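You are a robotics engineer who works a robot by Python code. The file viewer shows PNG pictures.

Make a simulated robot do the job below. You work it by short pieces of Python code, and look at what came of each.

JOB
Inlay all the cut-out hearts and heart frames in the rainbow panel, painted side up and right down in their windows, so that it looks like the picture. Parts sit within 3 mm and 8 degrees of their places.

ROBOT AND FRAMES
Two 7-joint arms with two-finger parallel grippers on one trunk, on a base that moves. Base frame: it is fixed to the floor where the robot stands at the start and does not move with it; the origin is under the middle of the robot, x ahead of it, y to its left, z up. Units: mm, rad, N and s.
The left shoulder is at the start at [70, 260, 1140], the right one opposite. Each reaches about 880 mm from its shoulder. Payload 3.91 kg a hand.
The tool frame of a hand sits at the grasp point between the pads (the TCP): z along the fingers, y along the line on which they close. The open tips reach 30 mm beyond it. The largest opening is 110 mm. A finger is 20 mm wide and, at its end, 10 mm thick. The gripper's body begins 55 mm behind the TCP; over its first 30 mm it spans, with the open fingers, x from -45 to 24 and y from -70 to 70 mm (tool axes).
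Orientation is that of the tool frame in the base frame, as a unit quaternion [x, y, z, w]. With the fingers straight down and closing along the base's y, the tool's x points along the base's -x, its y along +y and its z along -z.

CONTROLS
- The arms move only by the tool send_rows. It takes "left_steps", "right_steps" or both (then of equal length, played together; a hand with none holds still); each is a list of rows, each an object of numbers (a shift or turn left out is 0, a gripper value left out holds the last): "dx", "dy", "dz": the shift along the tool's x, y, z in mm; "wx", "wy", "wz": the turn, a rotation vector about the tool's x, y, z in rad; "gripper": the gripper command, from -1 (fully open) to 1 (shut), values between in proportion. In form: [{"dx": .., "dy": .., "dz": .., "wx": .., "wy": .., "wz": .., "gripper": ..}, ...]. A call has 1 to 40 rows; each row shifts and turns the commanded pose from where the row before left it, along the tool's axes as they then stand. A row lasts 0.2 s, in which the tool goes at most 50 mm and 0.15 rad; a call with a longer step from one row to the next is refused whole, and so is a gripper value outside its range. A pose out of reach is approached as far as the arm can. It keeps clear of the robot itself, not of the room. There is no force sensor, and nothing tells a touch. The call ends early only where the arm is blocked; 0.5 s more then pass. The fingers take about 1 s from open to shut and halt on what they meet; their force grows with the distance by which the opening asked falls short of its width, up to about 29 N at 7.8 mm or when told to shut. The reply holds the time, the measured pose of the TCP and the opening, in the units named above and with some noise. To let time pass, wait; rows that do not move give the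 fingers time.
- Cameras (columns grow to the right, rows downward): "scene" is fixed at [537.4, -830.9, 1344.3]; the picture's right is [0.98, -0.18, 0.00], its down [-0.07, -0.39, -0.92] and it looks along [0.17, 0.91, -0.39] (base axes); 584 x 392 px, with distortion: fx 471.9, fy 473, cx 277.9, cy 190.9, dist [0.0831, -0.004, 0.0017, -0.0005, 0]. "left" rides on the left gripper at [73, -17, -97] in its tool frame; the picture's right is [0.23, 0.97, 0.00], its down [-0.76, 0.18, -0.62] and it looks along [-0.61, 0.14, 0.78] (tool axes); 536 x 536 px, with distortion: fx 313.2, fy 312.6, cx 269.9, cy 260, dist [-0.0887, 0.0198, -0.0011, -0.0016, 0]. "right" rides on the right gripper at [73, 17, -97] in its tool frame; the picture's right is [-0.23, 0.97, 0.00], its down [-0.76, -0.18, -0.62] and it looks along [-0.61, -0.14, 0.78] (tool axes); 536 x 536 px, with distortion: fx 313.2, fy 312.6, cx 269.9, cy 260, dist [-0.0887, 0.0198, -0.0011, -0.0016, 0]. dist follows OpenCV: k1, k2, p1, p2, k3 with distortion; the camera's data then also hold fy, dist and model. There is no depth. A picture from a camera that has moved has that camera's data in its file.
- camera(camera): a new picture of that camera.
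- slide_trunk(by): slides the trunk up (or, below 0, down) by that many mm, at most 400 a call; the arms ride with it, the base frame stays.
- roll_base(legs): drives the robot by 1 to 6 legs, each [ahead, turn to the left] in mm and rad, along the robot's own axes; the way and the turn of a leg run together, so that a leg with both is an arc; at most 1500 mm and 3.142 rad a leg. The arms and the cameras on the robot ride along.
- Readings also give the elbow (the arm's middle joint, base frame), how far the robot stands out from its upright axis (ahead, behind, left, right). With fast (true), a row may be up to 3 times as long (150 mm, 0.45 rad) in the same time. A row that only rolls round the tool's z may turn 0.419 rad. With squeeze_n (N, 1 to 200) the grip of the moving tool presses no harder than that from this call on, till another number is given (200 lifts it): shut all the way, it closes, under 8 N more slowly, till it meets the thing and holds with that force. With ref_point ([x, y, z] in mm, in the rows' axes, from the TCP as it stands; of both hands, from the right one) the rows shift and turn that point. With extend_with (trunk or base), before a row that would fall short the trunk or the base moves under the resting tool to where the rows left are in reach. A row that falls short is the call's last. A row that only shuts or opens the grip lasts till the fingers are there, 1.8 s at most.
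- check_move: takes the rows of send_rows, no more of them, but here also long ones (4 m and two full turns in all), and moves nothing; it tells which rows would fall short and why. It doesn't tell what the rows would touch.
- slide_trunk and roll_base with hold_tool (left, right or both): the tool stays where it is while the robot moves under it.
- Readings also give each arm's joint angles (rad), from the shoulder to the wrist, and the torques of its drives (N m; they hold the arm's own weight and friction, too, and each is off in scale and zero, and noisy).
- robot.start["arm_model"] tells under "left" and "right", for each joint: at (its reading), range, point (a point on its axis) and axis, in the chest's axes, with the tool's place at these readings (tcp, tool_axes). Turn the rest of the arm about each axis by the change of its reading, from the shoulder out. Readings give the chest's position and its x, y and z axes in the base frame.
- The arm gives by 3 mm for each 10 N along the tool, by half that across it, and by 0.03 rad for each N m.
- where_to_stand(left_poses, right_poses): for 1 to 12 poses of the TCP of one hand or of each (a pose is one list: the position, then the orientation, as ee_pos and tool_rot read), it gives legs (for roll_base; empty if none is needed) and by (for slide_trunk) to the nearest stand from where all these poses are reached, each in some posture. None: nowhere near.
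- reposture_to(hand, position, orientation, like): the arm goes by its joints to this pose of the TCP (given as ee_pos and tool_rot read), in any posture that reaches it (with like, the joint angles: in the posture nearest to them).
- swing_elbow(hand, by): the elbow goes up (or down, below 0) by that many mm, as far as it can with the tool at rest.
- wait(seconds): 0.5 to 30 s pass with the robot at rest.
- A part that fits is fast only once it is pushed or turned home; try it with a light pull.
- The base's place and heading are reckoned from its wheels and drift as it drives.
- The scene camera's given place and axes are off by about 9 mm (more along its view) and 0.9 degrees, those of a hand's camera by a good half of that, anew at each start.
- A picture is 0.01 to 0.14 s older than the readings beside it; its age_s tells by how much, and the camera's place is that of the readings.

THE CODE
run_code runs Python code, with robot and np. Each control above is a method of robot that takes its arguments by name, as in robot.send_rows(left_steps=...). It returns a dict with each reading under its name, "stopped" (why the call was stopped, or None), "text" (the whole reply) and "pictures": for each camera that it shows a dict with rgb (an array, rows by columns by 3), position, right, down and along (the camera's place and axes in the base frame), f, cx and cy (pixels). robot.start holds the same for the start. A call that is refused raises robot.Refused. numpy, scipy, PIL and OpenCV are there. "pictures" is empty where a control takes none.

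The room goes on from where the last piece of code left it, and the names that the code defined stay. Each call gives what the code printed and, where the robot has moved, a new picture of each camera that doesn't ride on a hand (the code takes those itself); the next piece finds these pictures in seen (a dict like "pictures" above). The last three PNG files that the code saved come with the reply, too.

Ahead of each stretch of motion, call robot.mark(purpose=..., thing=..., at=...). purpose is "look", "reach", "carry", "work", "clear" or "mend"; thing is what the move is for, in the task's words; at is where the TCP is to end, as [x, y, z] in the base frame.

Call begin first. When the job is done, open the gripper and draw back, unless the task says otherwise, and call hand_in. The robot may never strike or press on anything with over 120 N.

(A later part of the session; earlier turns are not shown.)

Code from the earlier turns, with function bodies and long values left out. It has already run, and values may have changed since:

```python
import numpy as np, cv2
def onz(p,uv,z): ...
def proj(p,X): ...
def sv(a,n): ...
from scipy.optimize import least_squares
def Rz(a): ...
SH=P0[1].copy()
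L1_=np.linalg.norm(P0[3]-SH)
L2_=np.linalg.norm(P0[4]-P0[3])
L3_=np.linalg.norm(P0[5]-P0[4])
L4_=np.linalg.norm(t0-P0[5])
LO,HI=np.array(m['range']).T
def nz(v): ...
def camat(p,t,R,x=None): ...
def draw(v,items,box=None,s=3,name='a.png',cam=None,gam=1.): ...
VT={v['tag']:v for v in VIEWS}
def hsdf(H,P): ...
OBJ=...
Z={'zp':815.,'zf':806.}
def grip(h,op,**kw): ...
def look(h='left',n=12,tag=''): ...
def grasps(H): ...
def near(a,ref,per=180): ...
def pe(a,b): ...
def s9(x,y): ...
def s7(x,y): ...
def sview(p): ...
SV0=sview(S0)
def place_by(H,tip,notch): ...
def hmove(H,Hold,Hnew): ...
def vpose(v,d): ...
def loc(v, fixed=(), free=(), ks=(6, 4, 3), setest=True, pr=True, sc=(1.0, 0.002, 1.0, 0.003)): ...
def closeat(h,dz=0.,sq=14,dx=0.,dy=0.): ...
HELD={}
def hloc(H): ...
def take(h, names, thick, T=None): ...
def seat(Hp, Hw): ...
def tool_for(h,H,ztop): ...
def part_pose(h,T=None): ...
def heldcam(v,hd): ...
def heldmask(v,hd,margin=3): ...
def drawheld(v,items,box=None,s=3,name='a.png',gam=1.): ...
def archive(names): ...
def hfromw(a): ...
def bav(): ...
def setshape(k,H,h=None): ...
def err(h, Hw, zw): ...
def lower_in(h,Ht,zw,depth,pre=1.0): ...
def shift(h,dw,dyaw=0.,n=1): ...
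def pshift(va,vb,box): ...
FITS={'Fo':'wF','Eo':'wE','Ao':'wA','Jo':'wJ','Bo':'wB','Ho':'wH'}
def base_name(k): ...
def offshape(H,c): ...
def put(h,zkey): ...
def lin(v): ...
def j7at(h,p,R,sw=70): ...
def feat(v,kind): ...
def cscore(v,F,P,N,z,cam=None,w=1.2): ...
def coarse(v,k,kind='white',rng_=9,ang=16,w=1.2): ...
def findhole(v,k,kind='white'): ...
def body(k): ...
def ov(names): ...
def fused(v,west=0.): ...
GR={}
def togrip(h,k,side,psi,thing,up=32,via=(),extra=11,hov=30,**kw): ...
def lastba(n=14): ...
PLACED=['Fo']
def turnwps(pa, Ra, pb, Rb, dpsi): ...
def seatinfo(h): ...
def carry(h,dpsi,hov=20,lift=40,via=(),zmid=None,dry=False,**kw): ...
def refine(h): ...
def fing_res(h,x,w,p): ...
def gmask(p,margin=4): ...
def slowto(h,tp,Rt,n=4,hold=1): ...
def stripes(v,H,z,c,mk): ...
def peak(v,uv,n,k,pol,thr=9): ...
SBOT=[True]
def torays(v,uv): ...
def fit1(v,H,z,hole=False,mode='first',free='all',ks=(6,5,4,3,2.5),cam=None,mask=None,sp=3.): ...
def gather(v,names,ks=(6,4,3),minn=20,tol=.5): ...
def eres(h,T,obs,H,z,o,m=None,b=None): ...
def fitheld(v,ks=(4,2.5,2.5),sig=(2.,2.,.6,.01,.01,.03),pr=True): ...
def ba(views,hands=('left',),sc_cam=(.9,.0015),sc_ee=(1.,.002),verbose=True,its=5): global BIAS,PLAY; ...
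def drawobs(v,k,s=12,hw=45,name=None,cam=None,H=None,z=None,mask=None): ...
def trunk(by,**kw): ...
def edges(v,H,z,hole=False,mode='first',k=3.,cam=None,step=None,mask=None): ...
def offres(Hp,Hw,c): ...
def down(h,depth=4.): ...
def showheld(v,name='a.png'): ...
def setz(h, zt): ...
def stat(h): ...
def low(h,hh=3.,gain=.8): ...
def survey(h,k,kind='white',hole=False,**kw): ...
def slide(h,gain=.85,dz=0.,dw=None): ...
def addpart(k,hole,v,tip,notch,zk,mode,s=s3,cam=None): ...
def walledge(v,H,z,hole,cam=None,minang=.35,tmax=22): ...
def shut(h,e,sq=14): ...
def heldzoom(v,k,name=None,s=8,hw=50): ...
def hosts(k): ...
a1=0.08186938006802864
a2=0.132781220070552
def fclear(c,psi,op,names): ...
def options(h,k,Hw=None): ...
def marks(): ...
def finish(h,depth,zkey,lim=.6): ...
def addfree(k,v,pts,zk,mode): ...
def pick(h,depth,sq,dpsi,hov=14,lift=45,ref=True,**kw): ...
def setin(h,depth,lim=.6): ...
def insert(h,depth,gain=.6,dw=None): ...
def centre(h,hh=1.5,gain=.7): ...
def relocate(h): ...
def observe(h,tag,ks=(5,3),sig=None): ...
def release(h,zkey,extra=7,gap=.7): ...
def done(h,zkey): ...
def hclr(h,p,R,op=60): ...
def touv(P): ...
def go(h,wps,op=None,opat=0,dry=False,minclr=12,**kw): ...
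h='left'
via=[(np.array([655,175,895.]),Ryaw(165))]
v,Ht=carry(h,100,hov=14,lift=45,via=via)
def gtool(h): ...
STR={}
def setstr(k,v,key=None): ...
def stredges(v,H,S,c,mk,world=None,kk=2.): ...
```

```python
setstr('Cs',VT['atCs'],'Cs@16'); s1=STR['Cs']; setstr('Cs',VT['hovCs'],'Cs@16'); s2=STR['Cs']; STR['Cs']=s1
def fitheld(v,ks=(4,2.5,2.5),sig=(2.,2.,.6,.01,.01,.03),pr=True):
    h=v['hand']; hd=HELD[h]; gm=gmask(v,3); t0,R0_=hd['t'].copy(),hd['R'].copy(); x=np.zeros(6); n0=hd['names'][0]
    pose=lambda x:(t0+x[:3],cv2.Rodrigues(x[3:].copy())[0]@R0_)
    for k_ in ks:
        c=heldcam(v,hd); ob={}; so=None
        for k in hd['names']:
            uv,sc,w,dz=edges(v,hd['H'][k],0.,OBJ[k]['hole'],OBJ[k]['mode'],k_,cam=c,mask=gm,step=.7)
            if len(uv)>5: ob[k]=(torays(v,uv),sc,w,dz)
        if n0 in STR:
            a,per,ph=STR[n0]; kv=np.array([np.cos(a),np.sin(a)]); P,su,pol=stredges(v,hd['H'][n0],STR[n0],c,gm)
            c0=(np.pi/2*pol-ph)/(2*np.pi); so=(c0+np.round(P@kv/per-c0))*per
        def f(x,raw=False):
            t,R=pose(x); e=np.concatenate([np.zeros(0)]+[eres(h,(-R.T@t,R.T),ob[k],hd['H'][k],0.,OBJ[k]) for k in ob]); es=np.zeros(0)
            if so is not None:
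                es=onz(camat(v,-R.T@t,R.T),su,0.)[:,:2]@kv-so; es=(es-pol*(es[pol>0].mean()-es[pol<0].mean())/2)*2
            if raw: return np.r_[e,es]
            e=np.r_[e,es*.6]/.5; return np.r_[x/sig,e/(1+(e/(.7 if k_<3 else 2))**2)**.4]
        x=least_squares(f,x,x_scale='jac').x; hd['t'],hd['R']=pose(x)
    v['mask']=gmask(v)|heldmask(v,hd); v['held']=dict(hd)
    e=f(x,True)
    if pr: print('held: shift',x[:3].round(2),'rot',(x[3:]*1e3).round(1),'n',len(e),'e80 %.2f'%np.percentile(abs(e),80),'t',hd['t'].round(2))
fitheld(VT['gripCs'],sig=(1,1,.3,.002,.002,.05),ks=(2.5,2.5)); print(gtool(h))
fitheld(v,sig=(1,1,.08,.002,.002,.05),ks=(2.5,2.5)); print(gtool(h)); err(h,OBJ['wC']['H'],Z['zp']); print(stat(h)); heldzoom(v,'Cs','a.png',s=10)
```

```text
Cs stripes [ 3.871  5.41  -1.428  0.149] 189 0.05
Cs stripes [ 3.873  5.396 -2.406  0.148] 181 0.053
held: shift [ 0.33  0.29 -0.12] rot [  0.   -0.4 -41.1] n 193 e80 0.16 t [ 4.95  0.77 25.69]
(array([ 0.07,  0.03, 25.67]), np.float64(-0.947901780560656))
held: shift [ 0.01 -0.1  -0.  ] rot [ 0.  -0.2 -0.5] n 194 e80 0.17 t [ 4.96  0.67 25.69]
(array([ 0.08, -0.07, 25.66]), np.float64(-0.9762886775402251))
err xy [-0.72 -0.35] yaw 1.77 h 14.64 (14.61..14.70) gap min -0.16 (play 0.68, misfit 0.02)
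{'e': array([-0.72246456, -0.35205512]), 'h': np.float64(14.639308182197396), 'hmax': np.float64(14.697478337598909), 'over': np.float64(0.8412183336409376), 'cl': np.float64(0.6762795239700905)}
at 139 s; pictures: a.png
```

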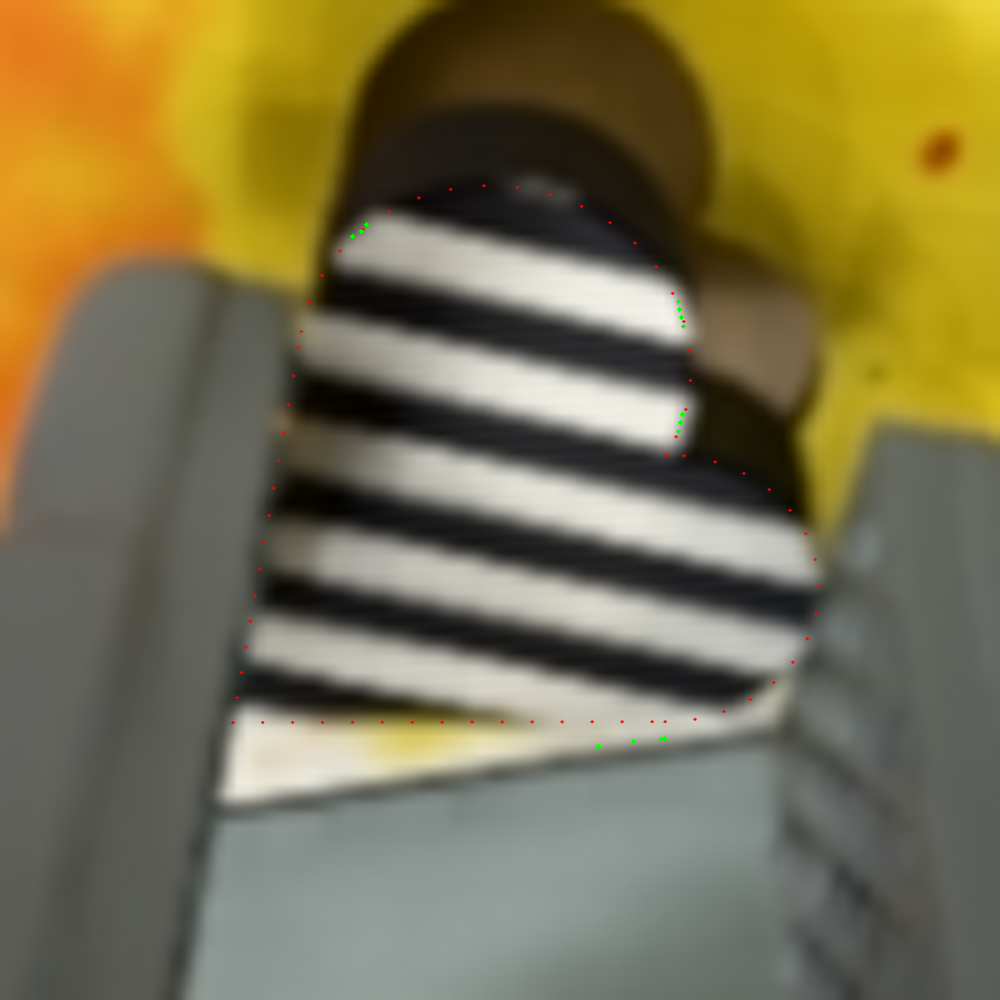

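```python
def squarestr(h,v,keep=.2):
    k=GR[h]['k']; hd=HELD[h]; d0=gtool(h)[1]; a,per,ph=STR[k]; c=grasps(hd['H'][k])[GR[h]['side']][0]
    da=np.radians(d0*(1-keep))*np.sign(hd['R'][2,2]); kv=lambda a:np.array([np.cos(a),np.sin(a)])
    STR[k]=(a+da,per,ph+2*np.pi*(c@kv(a)-c@kv(a+da))/per); fitheld(v,sig=(1,1,.08,.002,.002,.05),ks=(2.5,2.5)); print(d0,'->',gtool(h))
squarestr(h,v); err(h,OBJ['wC']['H'],Z['zp'])
if abs(gtool(h)[1])<.5:
    v,ok=setin(h,2.3,.6); print(ok,stat(h)); showheld(v)
```

```text
held: shift [-0.01 -0.09 -0.  ] rot [ 0.  -0.2 13.5] n 188 e80 0.18 t [ 4.95  0.58 25.69]
-0.9762886775402251 -> (array([ 0.08, -0.22, 25.66]), np.float64(-0.20324621103928564))
err xy [-0.81 -0.36] yaw 0.99 h 14.64 (14.61..14.71) gap min -0.19 (play 0.68, misfit 0.02)
clearance stand 21 wall 228
held: shift [-0.    0.03 -0.  ] rot [ 0.  -0.2  0.7] n 201 e80 0.17 t [ 4.95  0.62 25.68]
lowCs pose [730.09 180.25 857.79] yaw -91.90 z [-5.3  3.1] sd [0.04 0.05 0.11 0.96 1.12 0.43] 
  vs cam [-0.3  -0.07  0.26] [-0.6 -1.1 -1.4] vs ee [-0.21  1.15  0.09] [ 3.  -0.4  0.8] vs plan [ 1.52 -0.04 -0.67] [-1.4  1.8  8. ]
   {'Bo': (145, 0.08), 'Eo': (187, 0.1)}
err xy [ 1.08 -0.25] yaw 0.87 h 2.32 (2.29..2.41) gap min -0.49 (play 0.68, misfit 0.02)
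held: shift [ 0.    0.02 -0.  ] rot [ 0.  -0.2  0.5] n 203 e80 0.17 t [ 4.95  0.63 25.68]
cenCs pose [729.69 180.46 857.75] yaw -92.88 z [-5.4  3.5] sd [0.04 0.05 0.11 0.95 1.1  0.43] 
  vs cam [ 0.09 -0.35  0.76] [ 0.4 -0.6 -0.5] vs ee [-0.21  1.16  0.05] [ 0.6 -0.2 -0.7] vs plan [0.25 0.06 0.68] [ 0.3  0.2 -7. ]
   {'Bo': (146, 0.09), 'Eo': (189, 0.11)}
err xy [ 0.77 -0.05] yaw -0.14 h 2.29 (2.25..2.37) gap min -0.12 (play 0.68, misfit 0.02)
not centred
False {'e': array([ 0.77489726, -0.04813043]), 'h': np.float64(2.2882985199864834), 'hmax': np.float64(2.368906964573739), 'over': np.float64(0.7920023107040981), 'cl': np.float64(0.6762795239700905)}
at 141 s; pictures: scene, a.png
```

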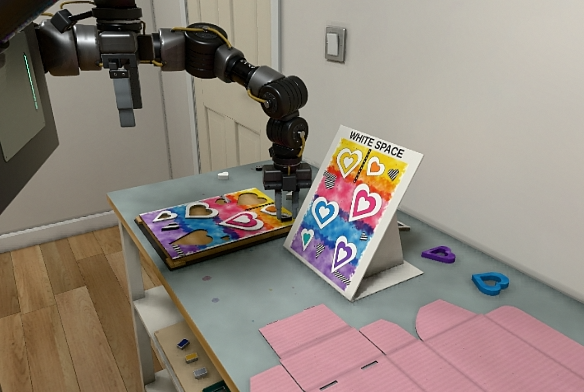

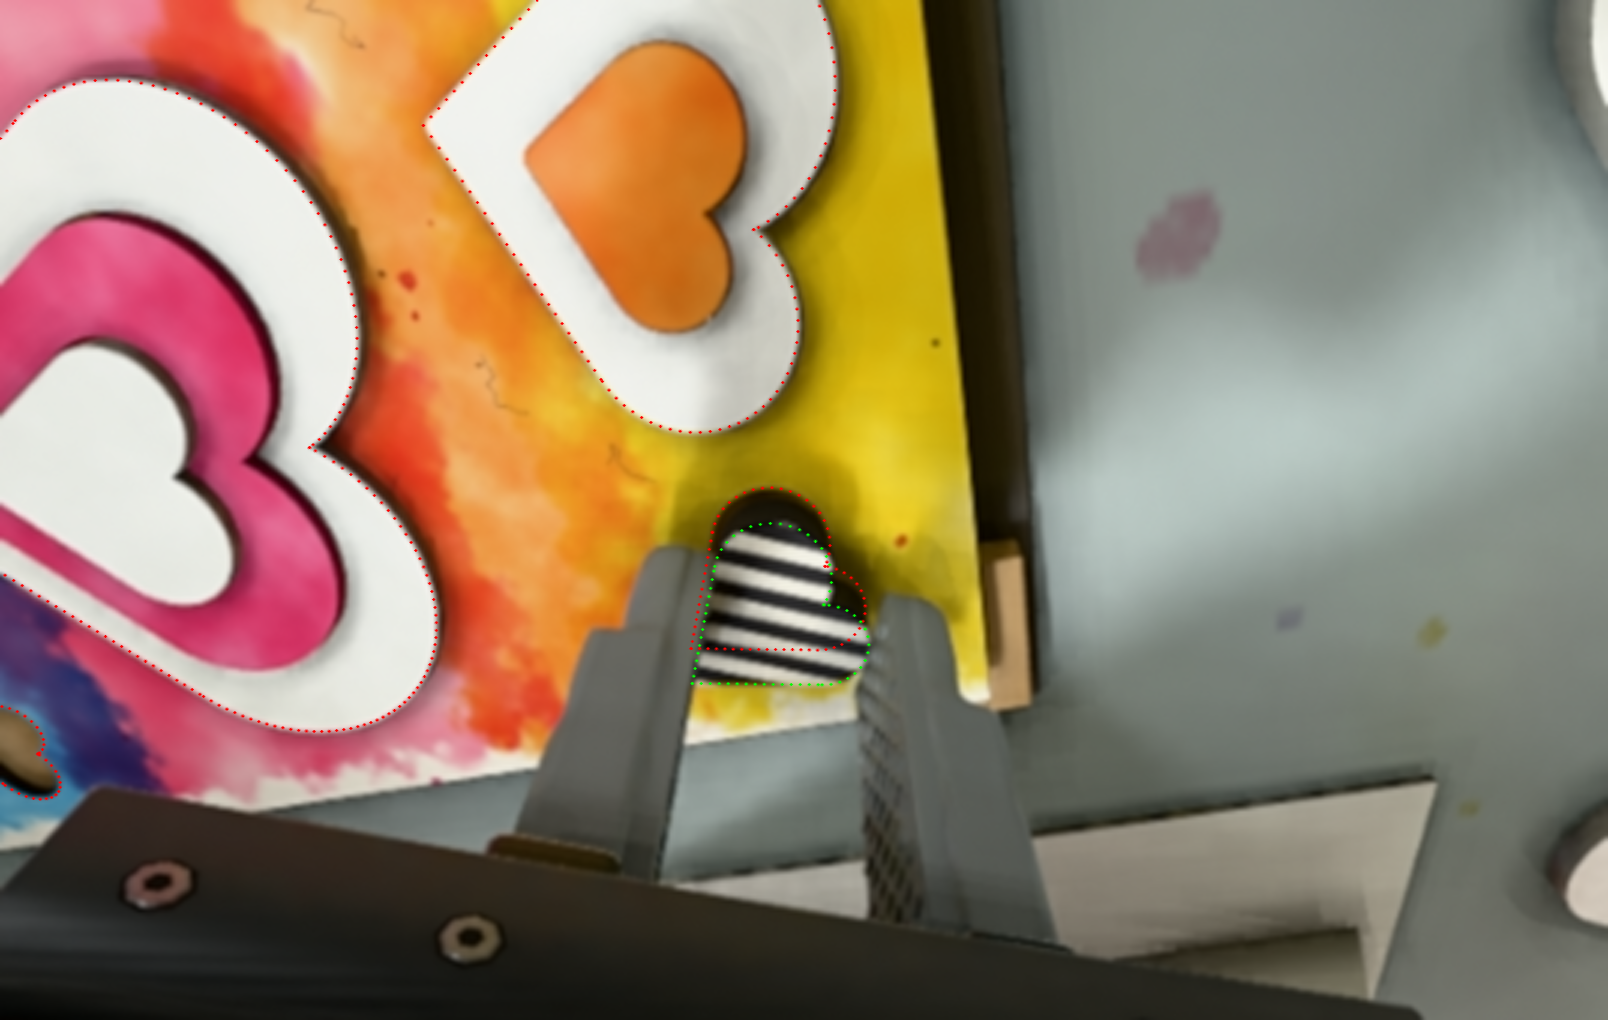

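```python
v,Ht=insert(h,2.2,.7); s=stat(h); print(s); showheld(v)
```

```text
held: shift [-0.   -0.01  0.02] rot [ 0.3 -3.3 -0.1] n 203 e80 0.17 t [ 4.95  0.63 25.69]
inCs pose [728.93 180.01 853.28] yaw -92.87 z [-5.4  3.1] sd [0.04 0.05 0.11 0.95 1.11 0.42] 
  vs cam [-1.13 -0.78 -0.14] [ 0.3  0.5 -1. ] vs ee [-1.77  0.21  0.48] [ 0.1 -3.   0.8] vs plan [-0.22 -0.48  0.02] [-0.4 -0.1  0.1]
   {'Bo': (151, 0.09), 'Eo': (188, 0.1)}
err xy [ 0.   -0.54] yaw -0.13 h -2.20 (-2.28..-2.05) gap min 0.15 (play 0.68, misfit 0.02)
{'e': array([ 0.00128614, -0.54042727]), 'h': np.float64(-2.1986582776058867), 'hmax': np.float64(-2.0566704047085977), 'over': np.float64(0.5268704638441148), 'cl': np.float64(0.6762795239700905)}
at 142 s; pictures: scene, a.png
```

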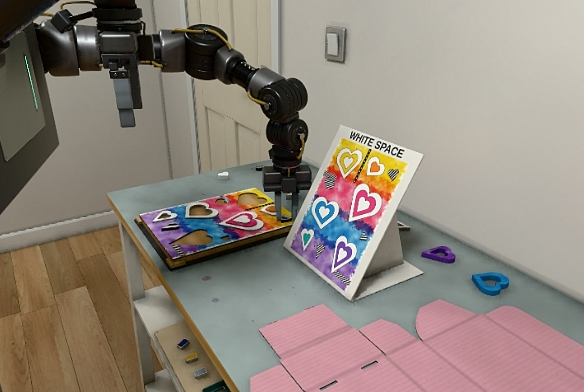

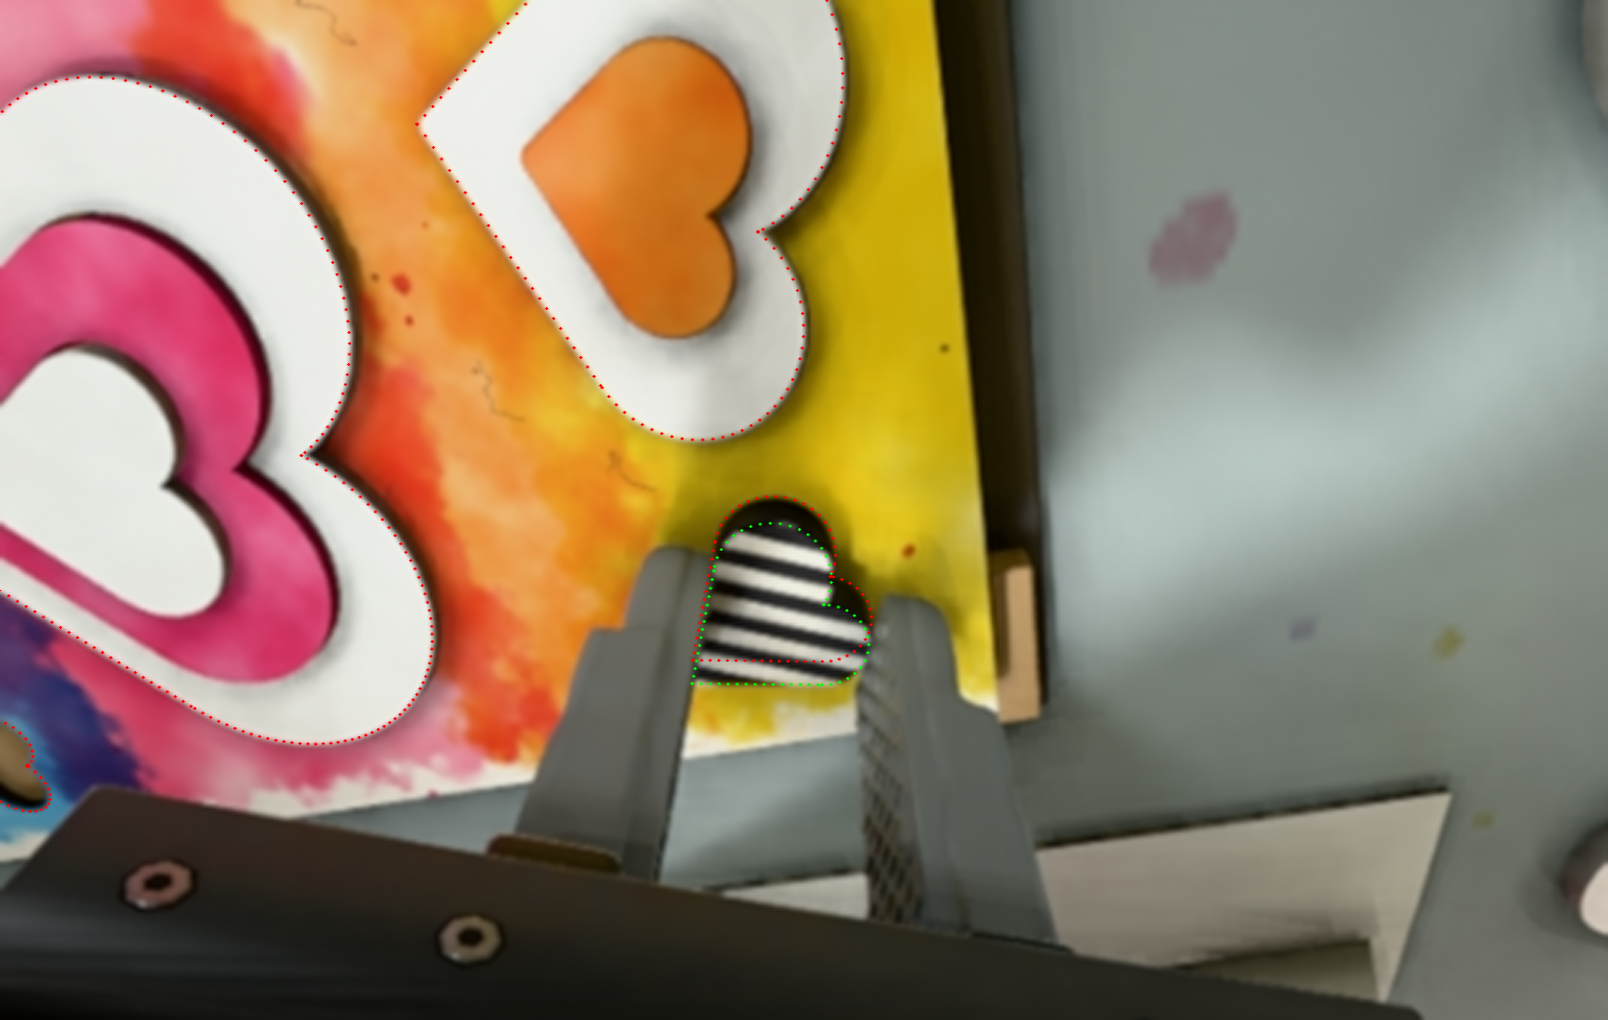

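```python
v=release(h,'zsp'); showheld(v)
```

```text
left t 143.8 pos [729.6 180.2 850.8] yaw -92.9 z-axis [-0.007  0.002 -1.   ] open 33.4 q [1.552, 0.234, -1.983, 1.162, -1.183, 0.148, 0.904] elbow [559.8, 321.0, 1202.7] chest [120.1, -0.4, 1223.2]
held: shift [-0.33  0.02  0.27] rot [-8.1 -6.6 -3.8] n 222 e80 0.13 t [ 4.62  0.65 26.26]
relCs pose [728.96 179.98 851.48] yaw -92.91 z [-5.4  2.6] sd [0.04 0.05 0.11 0.95 1.12 0.42] 
  vs cam [-0.04 -1.    0.77] [-0.4  0.2 -0. ] vs ee [-0.64 -0.22  0.68] [ 1.  -1.6  0.1] vs plan [ 0.04 -0.03 -0.66] [-0.5  0.  -0.7]
   {'Bo': (150, 0.1), 'Eo': (185, 0.11)}
err xy [ 0.16 -0.92] yaw 0.05 h -4.57 (-4.74..-4.41) gap min -0.30 (play 0.68, misfit 0.02)
top over expected -0.93
at 144 s; pictures: scene, a.png
```

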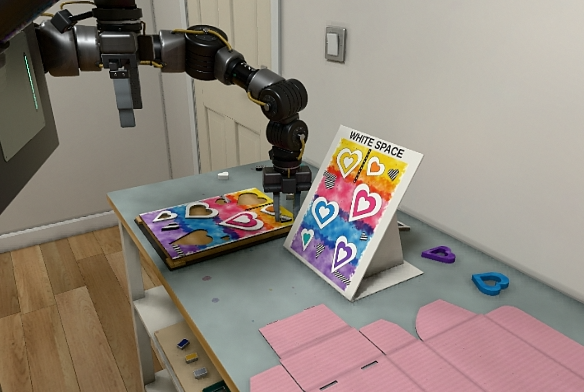

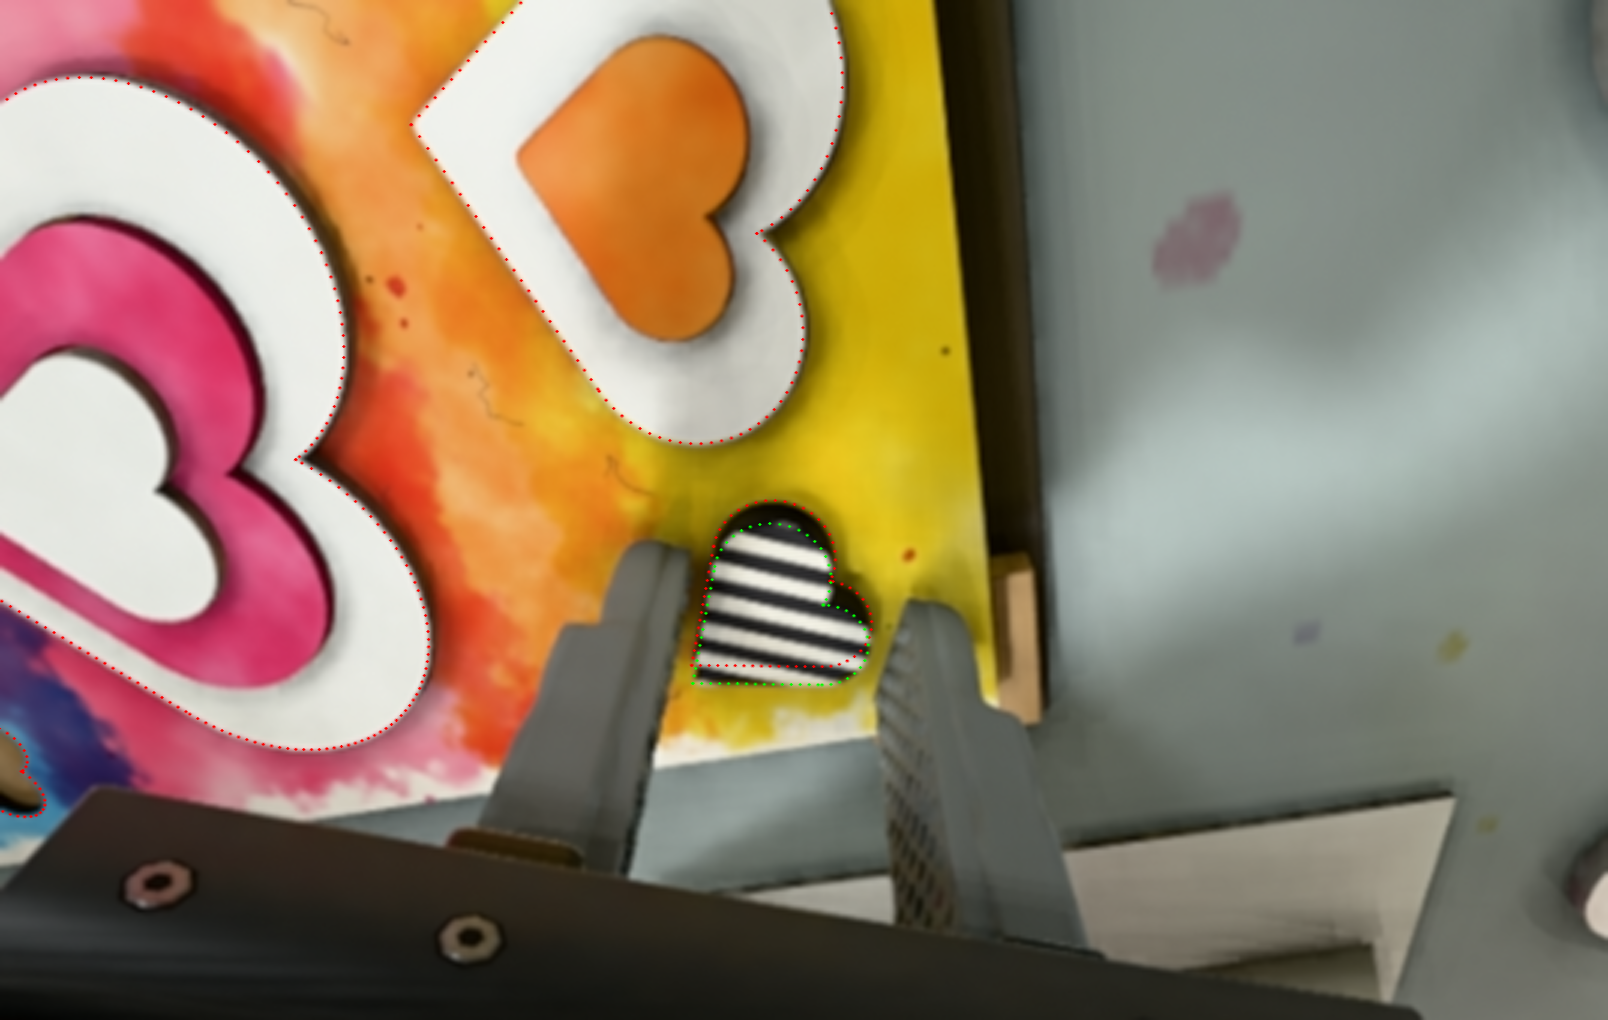

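```python
done(h,'zsp'); SBOT[0]=True; print(PLACED)
print(L1_,L2_,L3_,L4_,SH,a1,a2,LO,HI)
print(list(VT)); print({k:OBJ[k]['H'].round(1).tolist() for k in OBJ if '@' not in k})
print(FITS)
draw(VT['look1'],[],box=(0,0,536,340),name='a.png'); draw(VT['rolled'],[],box=(0,0,536,340),name='b.png'); draw(VT['hovEo'],[],box=(0,0,536,340),name='c.png')
```

```text
['Fo', 'Ho', 'Is', 'Bo', 'Bm', 'Eo', 'Em', 'Ec', 'Cs']
379.667146255407 234.1740805469299 77.5069674287416 189.99999934204416 [ 69.8064429  259.9999997    0.10151237] 0.08186938006802864 0.132781220070552 [-1.15192 -0.40143 -2.56563  0.03491 -1.46608 -2.00713 -3.00197] [2.96706 2.56563 2.56563 2.51327 1.46608 2.00713 3.00197]
['start', 'rolled', 'trunk', 'look1', 'mid', 'hovF', 'atF', 'hovF2', 'atF2', 'gripF', 'overF', 'lowF', 'inF', 'inF2', 'inF3', 'relF', 'hovHo', 'atHo', 'gripHo', 'overHo', 'lowHo', 'cenHo', 'inHo', 'relHo', 'hovIs', 'atIs', 'gripIs', 'overIs', 'lowIs', 'inIs', 'relIs', 'hovBo', 'atBo', 'gripBo', 'overBo', 'lowBo', 'inBo', 'slideBo', 'relBo', 'hovBm', 'atBm', 'gripBm', 'overBm', 'lowBm', 'cenBm', 'inBm', 'relBm', 'hovEo', 'atEo', 'gripEo', 'overEo', 'lowEo', 'cenEo', 'inEo', 'relEo', 'hovEm', 'atEm', 'gripEm', 'overEm', 'lowEm', 'cenEm', 'inEm', 'slideEm', 'relEm', 'hovEc', 'atEc', 'gripEc', 'overEc', 'lowEc', 'inEc', 'relEc', 'hovCs', 'atCs', 'gripCs', 'overCs', 'lowCs', 'cenCs', 'inCs', 'relCs']
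{'Fo': [527.7, 270.4, 0.5, 29.4, 26.6, 23.9, 55.5, -9.3], 'Fo_in': [524.9, 269.3, 0.5, 21.3, 19.3, 16.8, 39.7, -6.6], 'Eo': [638.2, 191.9, 0.1, 25.8, 29.1, 23.5, 75.5, 2.2], 'Ao': [864.0, 304.6, 1.9, 25.9, 22.5, 20.7, 58.7, -0.4], 'Jo': [960.7, 159.2, 2.4, 19.1, 22.5, 17.9, 75.9, -6.9], 'wB': [706.6, 237.2, 0.1, 18.7, 16.0, 14.3, 35.0, 8.1], 'wC': [729.6, 185.5, 0.8, 9.8, 8.1, 7.1, 23.2, -1.3], 'wF': [527.5, 270.4, 0.5, 30.1, 27.4, 23.9, 56.3, -9.4], 'wA': [664.4, 325.6, 0.6, 26.6, 23.2, 20.7, 59.8, -0.4], 'wD': [577.7, 322.2, 0.2, 11.0, 12.8, 9.7, 17.8, -1.7], 'wI': [460.7, 194.3, 0.6, 8.9, 7.9, 6.7, 36.2, 4.1], 'wG': [579.8, 119.2, -0.1, 6.2, 7.4, 5.3, 17.4, 1.1], 'wE': [638.0, 191.7, 0.1, 26.4, 29.7, 23.5, 76.6, 2.3], 'wH': [442.8, 260.1, 0.6, 13.8, 15.5, 12.0, 50.5, -6.0], 'wJ': [521.5, 136.5, 0.2, 20.0, 23.3, 17.9, 76.9, -7.0], 'Ho': [443.1, 259.7, 0.6, 13.1, 14.8, 12.0, 49.2, -5.9], 'Bo': [706.3, 237.4, 0.1, 18.0, 15.3, 14.3, 34.2, 8.0], 'Ho_in': [437.9, 255.3, 0.6, 7.8, 8.7, 6.4, 27.8, -3.5], 'Is': [460.7, 194.4, 0.6, 8.3, 7.3, 6.7, 34.6, 3.9], 'Bo_in': [703.3, 238.1, 0.1, 10.4, 8.9, 7.7, 19.3, 4.5], 'Bm': [703.3, 238.3, 0.1, 9.6, 8.2, 7.7, 18.5, 4.4], 'Eo_in': [632.5, 190.5, 0.1, 18.7, 21.0, 16.4, 53.9, 1.6], 'Em': [632.4, 190.1, 0.1, 18.1, 20.4, 16.4, 52.8, 1.6], 'Em_in': [626.9, 188.8, 0.1, 10.9, 12.3, 9.4, 31.4, 1.0], 'Ec': [626.3, 188.7, 0.1, 10.3, 11.7, 9.4, 30.2, 1.0], 'Jc': [785.5, 357.0, 0.3, 7.7, 9.0, 7.2, 29.9, -2.6], 'Ac': [596.1, 543.6, 2.2, 10.4, 9.0, 8.2, 23.4, 0.0], 'Fc': [823.7, 648.1, 0.7, 11.7, 10.9, 9.1, 22.5, -4.4], 'Cs': [729.7, 184.6, 0.8, 9.1, 7.4, 7.1, 22.1, -1.2]}
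{'Fo': 'wF', 'Eo': 'wE', 'Ao': 'wA', 'Jo': 'wJ', 'Bo': 'wB', 'Ho': 'wH', 'Is': 'wI', 'Bm': 'Bo_in', 'Em': 'Eo_in', 'Ec': 'Em_in', 'Jc': 'Jm_in', 'Ac': 'Am_in', 'Fc': 'Fm_in', 'Cs': 'wC'}
at 144 s; pictures: a.png, b.png, c.png
```

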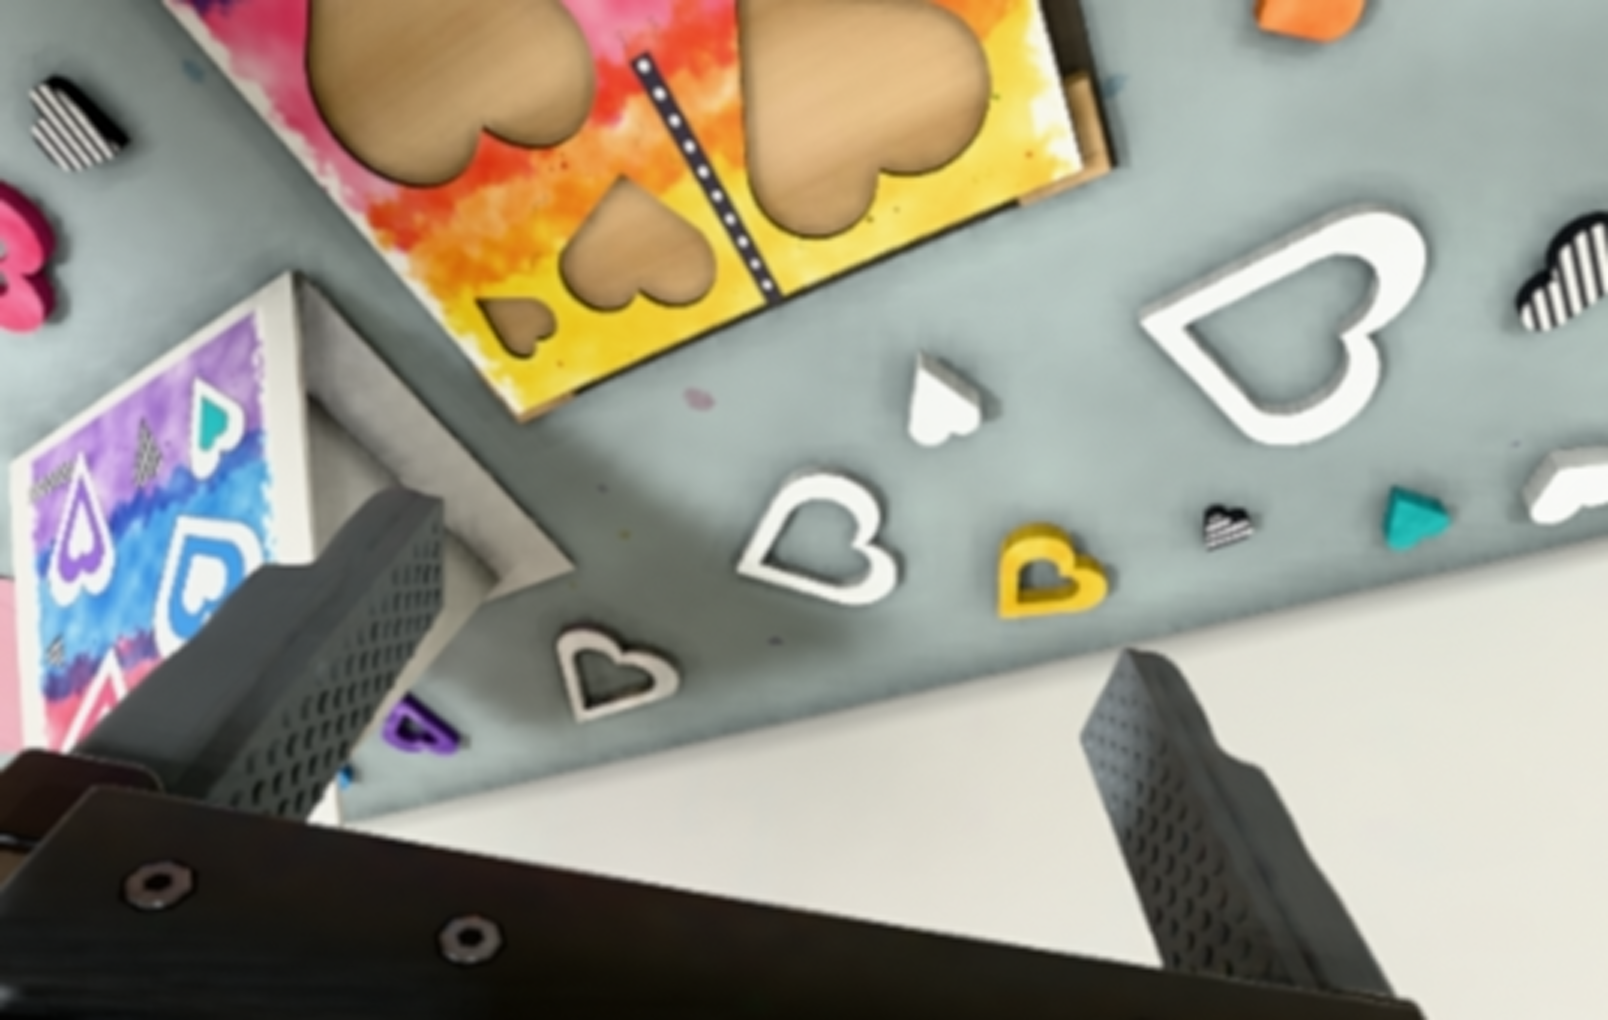

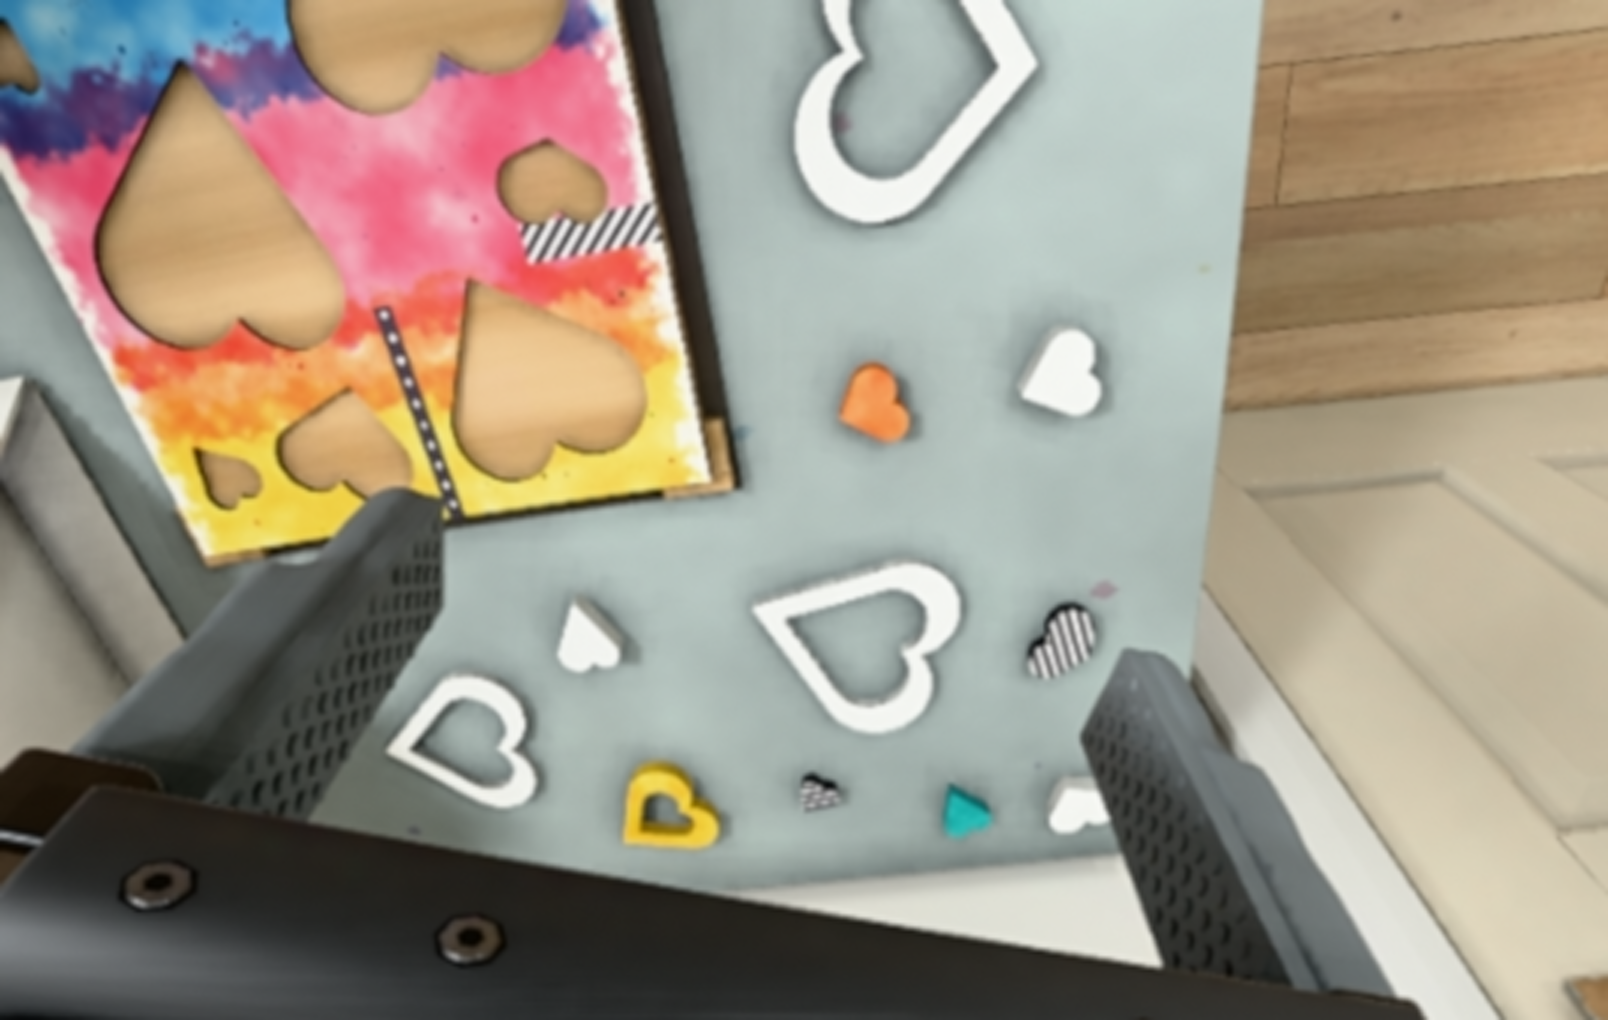

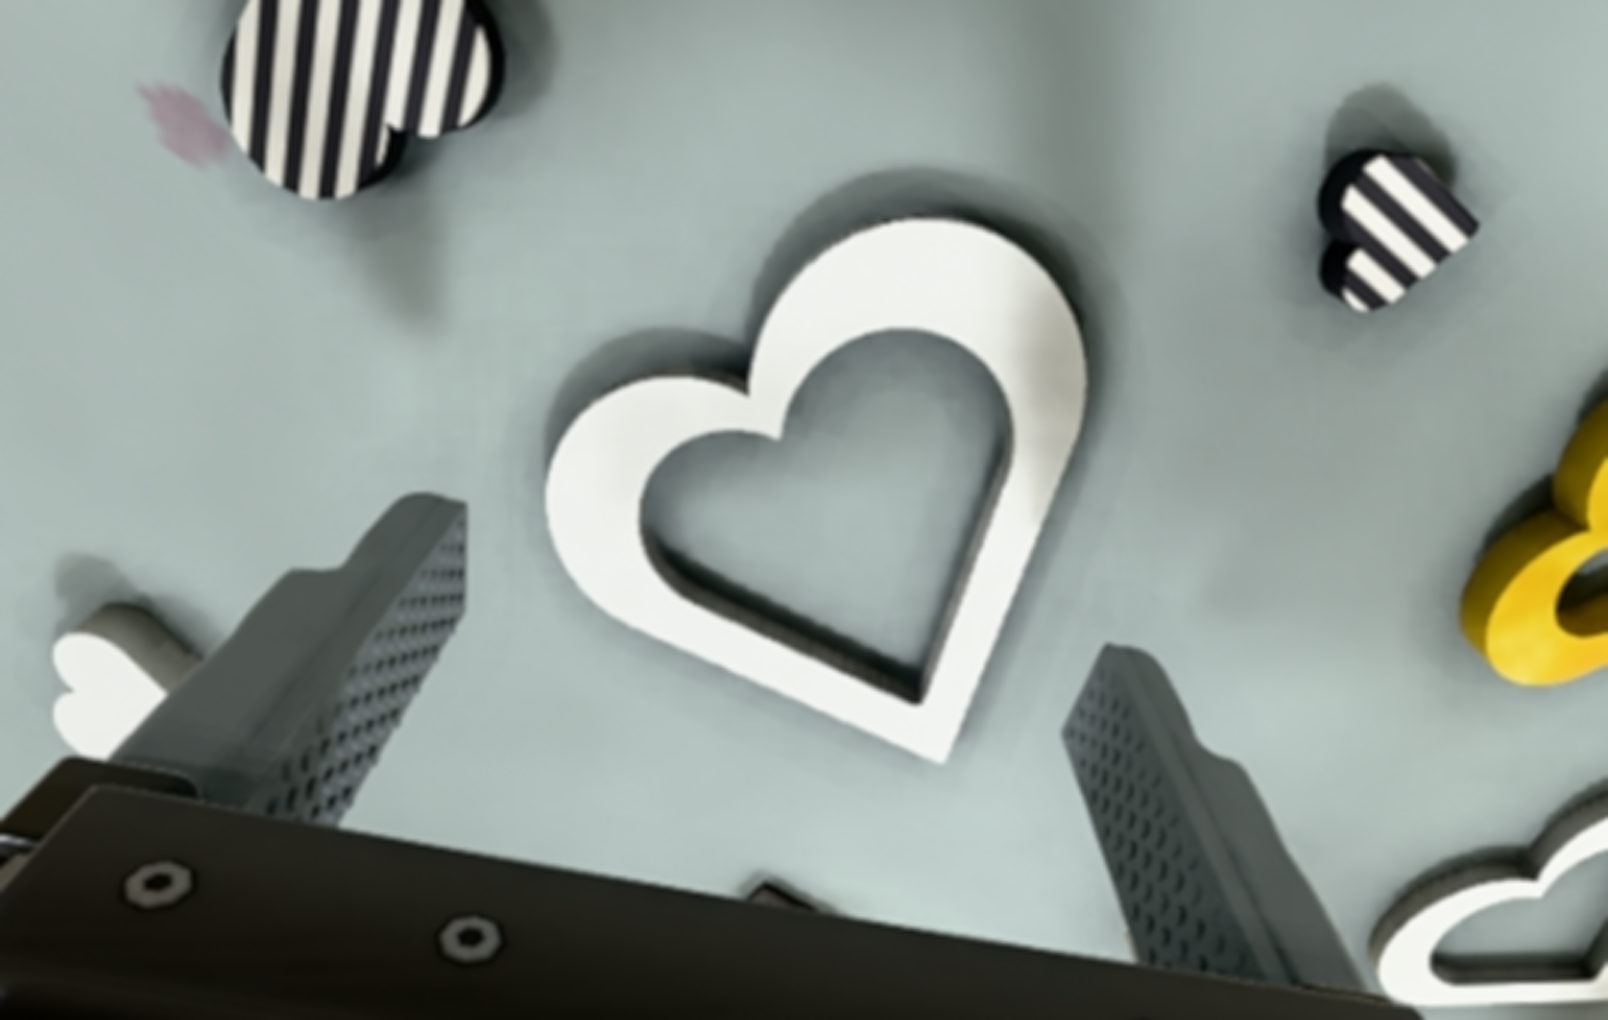

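```python
v=VT['look1']
findhole(v,'Ao','white'); findhole(v,'Jo','white')
addpart('Am','Ao_in',v,(1000,618),(1068,572),'zm','first')
ve=VT['hovEo']; addpart('Gs','wG',ve,(1477,230),(1360,248),'zs','stripe')
print(OBJ['Am']['H'].round(1),OBJ['Gs']['H'].round(1))
a=draw(v,ov(['Am','Gs']),box=(440,140,536,200),s=10,name=None); b=draw(VT['rolled'],ov(['Am','Gs']),box=(296,185,392,285),s=10,name=None)
sv(np.vstack([a,b]),'a.png')
c=draw(v,[],box=(110,215,170,265),s=12,name='b.png')
print(type(SV0), SV0.keys() if isinstance(SV0,dict) else '')
draw(SV0,[],box=(410,230,520,305),s=12,name='c.png');
```

```text
hole 58.0 0.7 [864.44 300.24   1.84  18.65  16.44  14.34  41.7   -1.03] 0.08 58
hole 51.8 0.7 [966.49 155.25   2.42  14.32  16.59  12.2   53.83  -4.69] 0.08 47
[884.6 415.5   2.4  18.   15.8  14.3  40.7  -1. ] [849.6 495.    2.8   5.5   6.7   5.3  16.4   1. ]
<class 'dict'> dict_keys(['position', 'right', 'down', 'along', 'f', 'cx', 'cy', 'fy', 'dist', 'model', 'age_s', 'rgb', 'cam', 'mask'])
at 144 s; pictures: a.png, b.png, c.png
```

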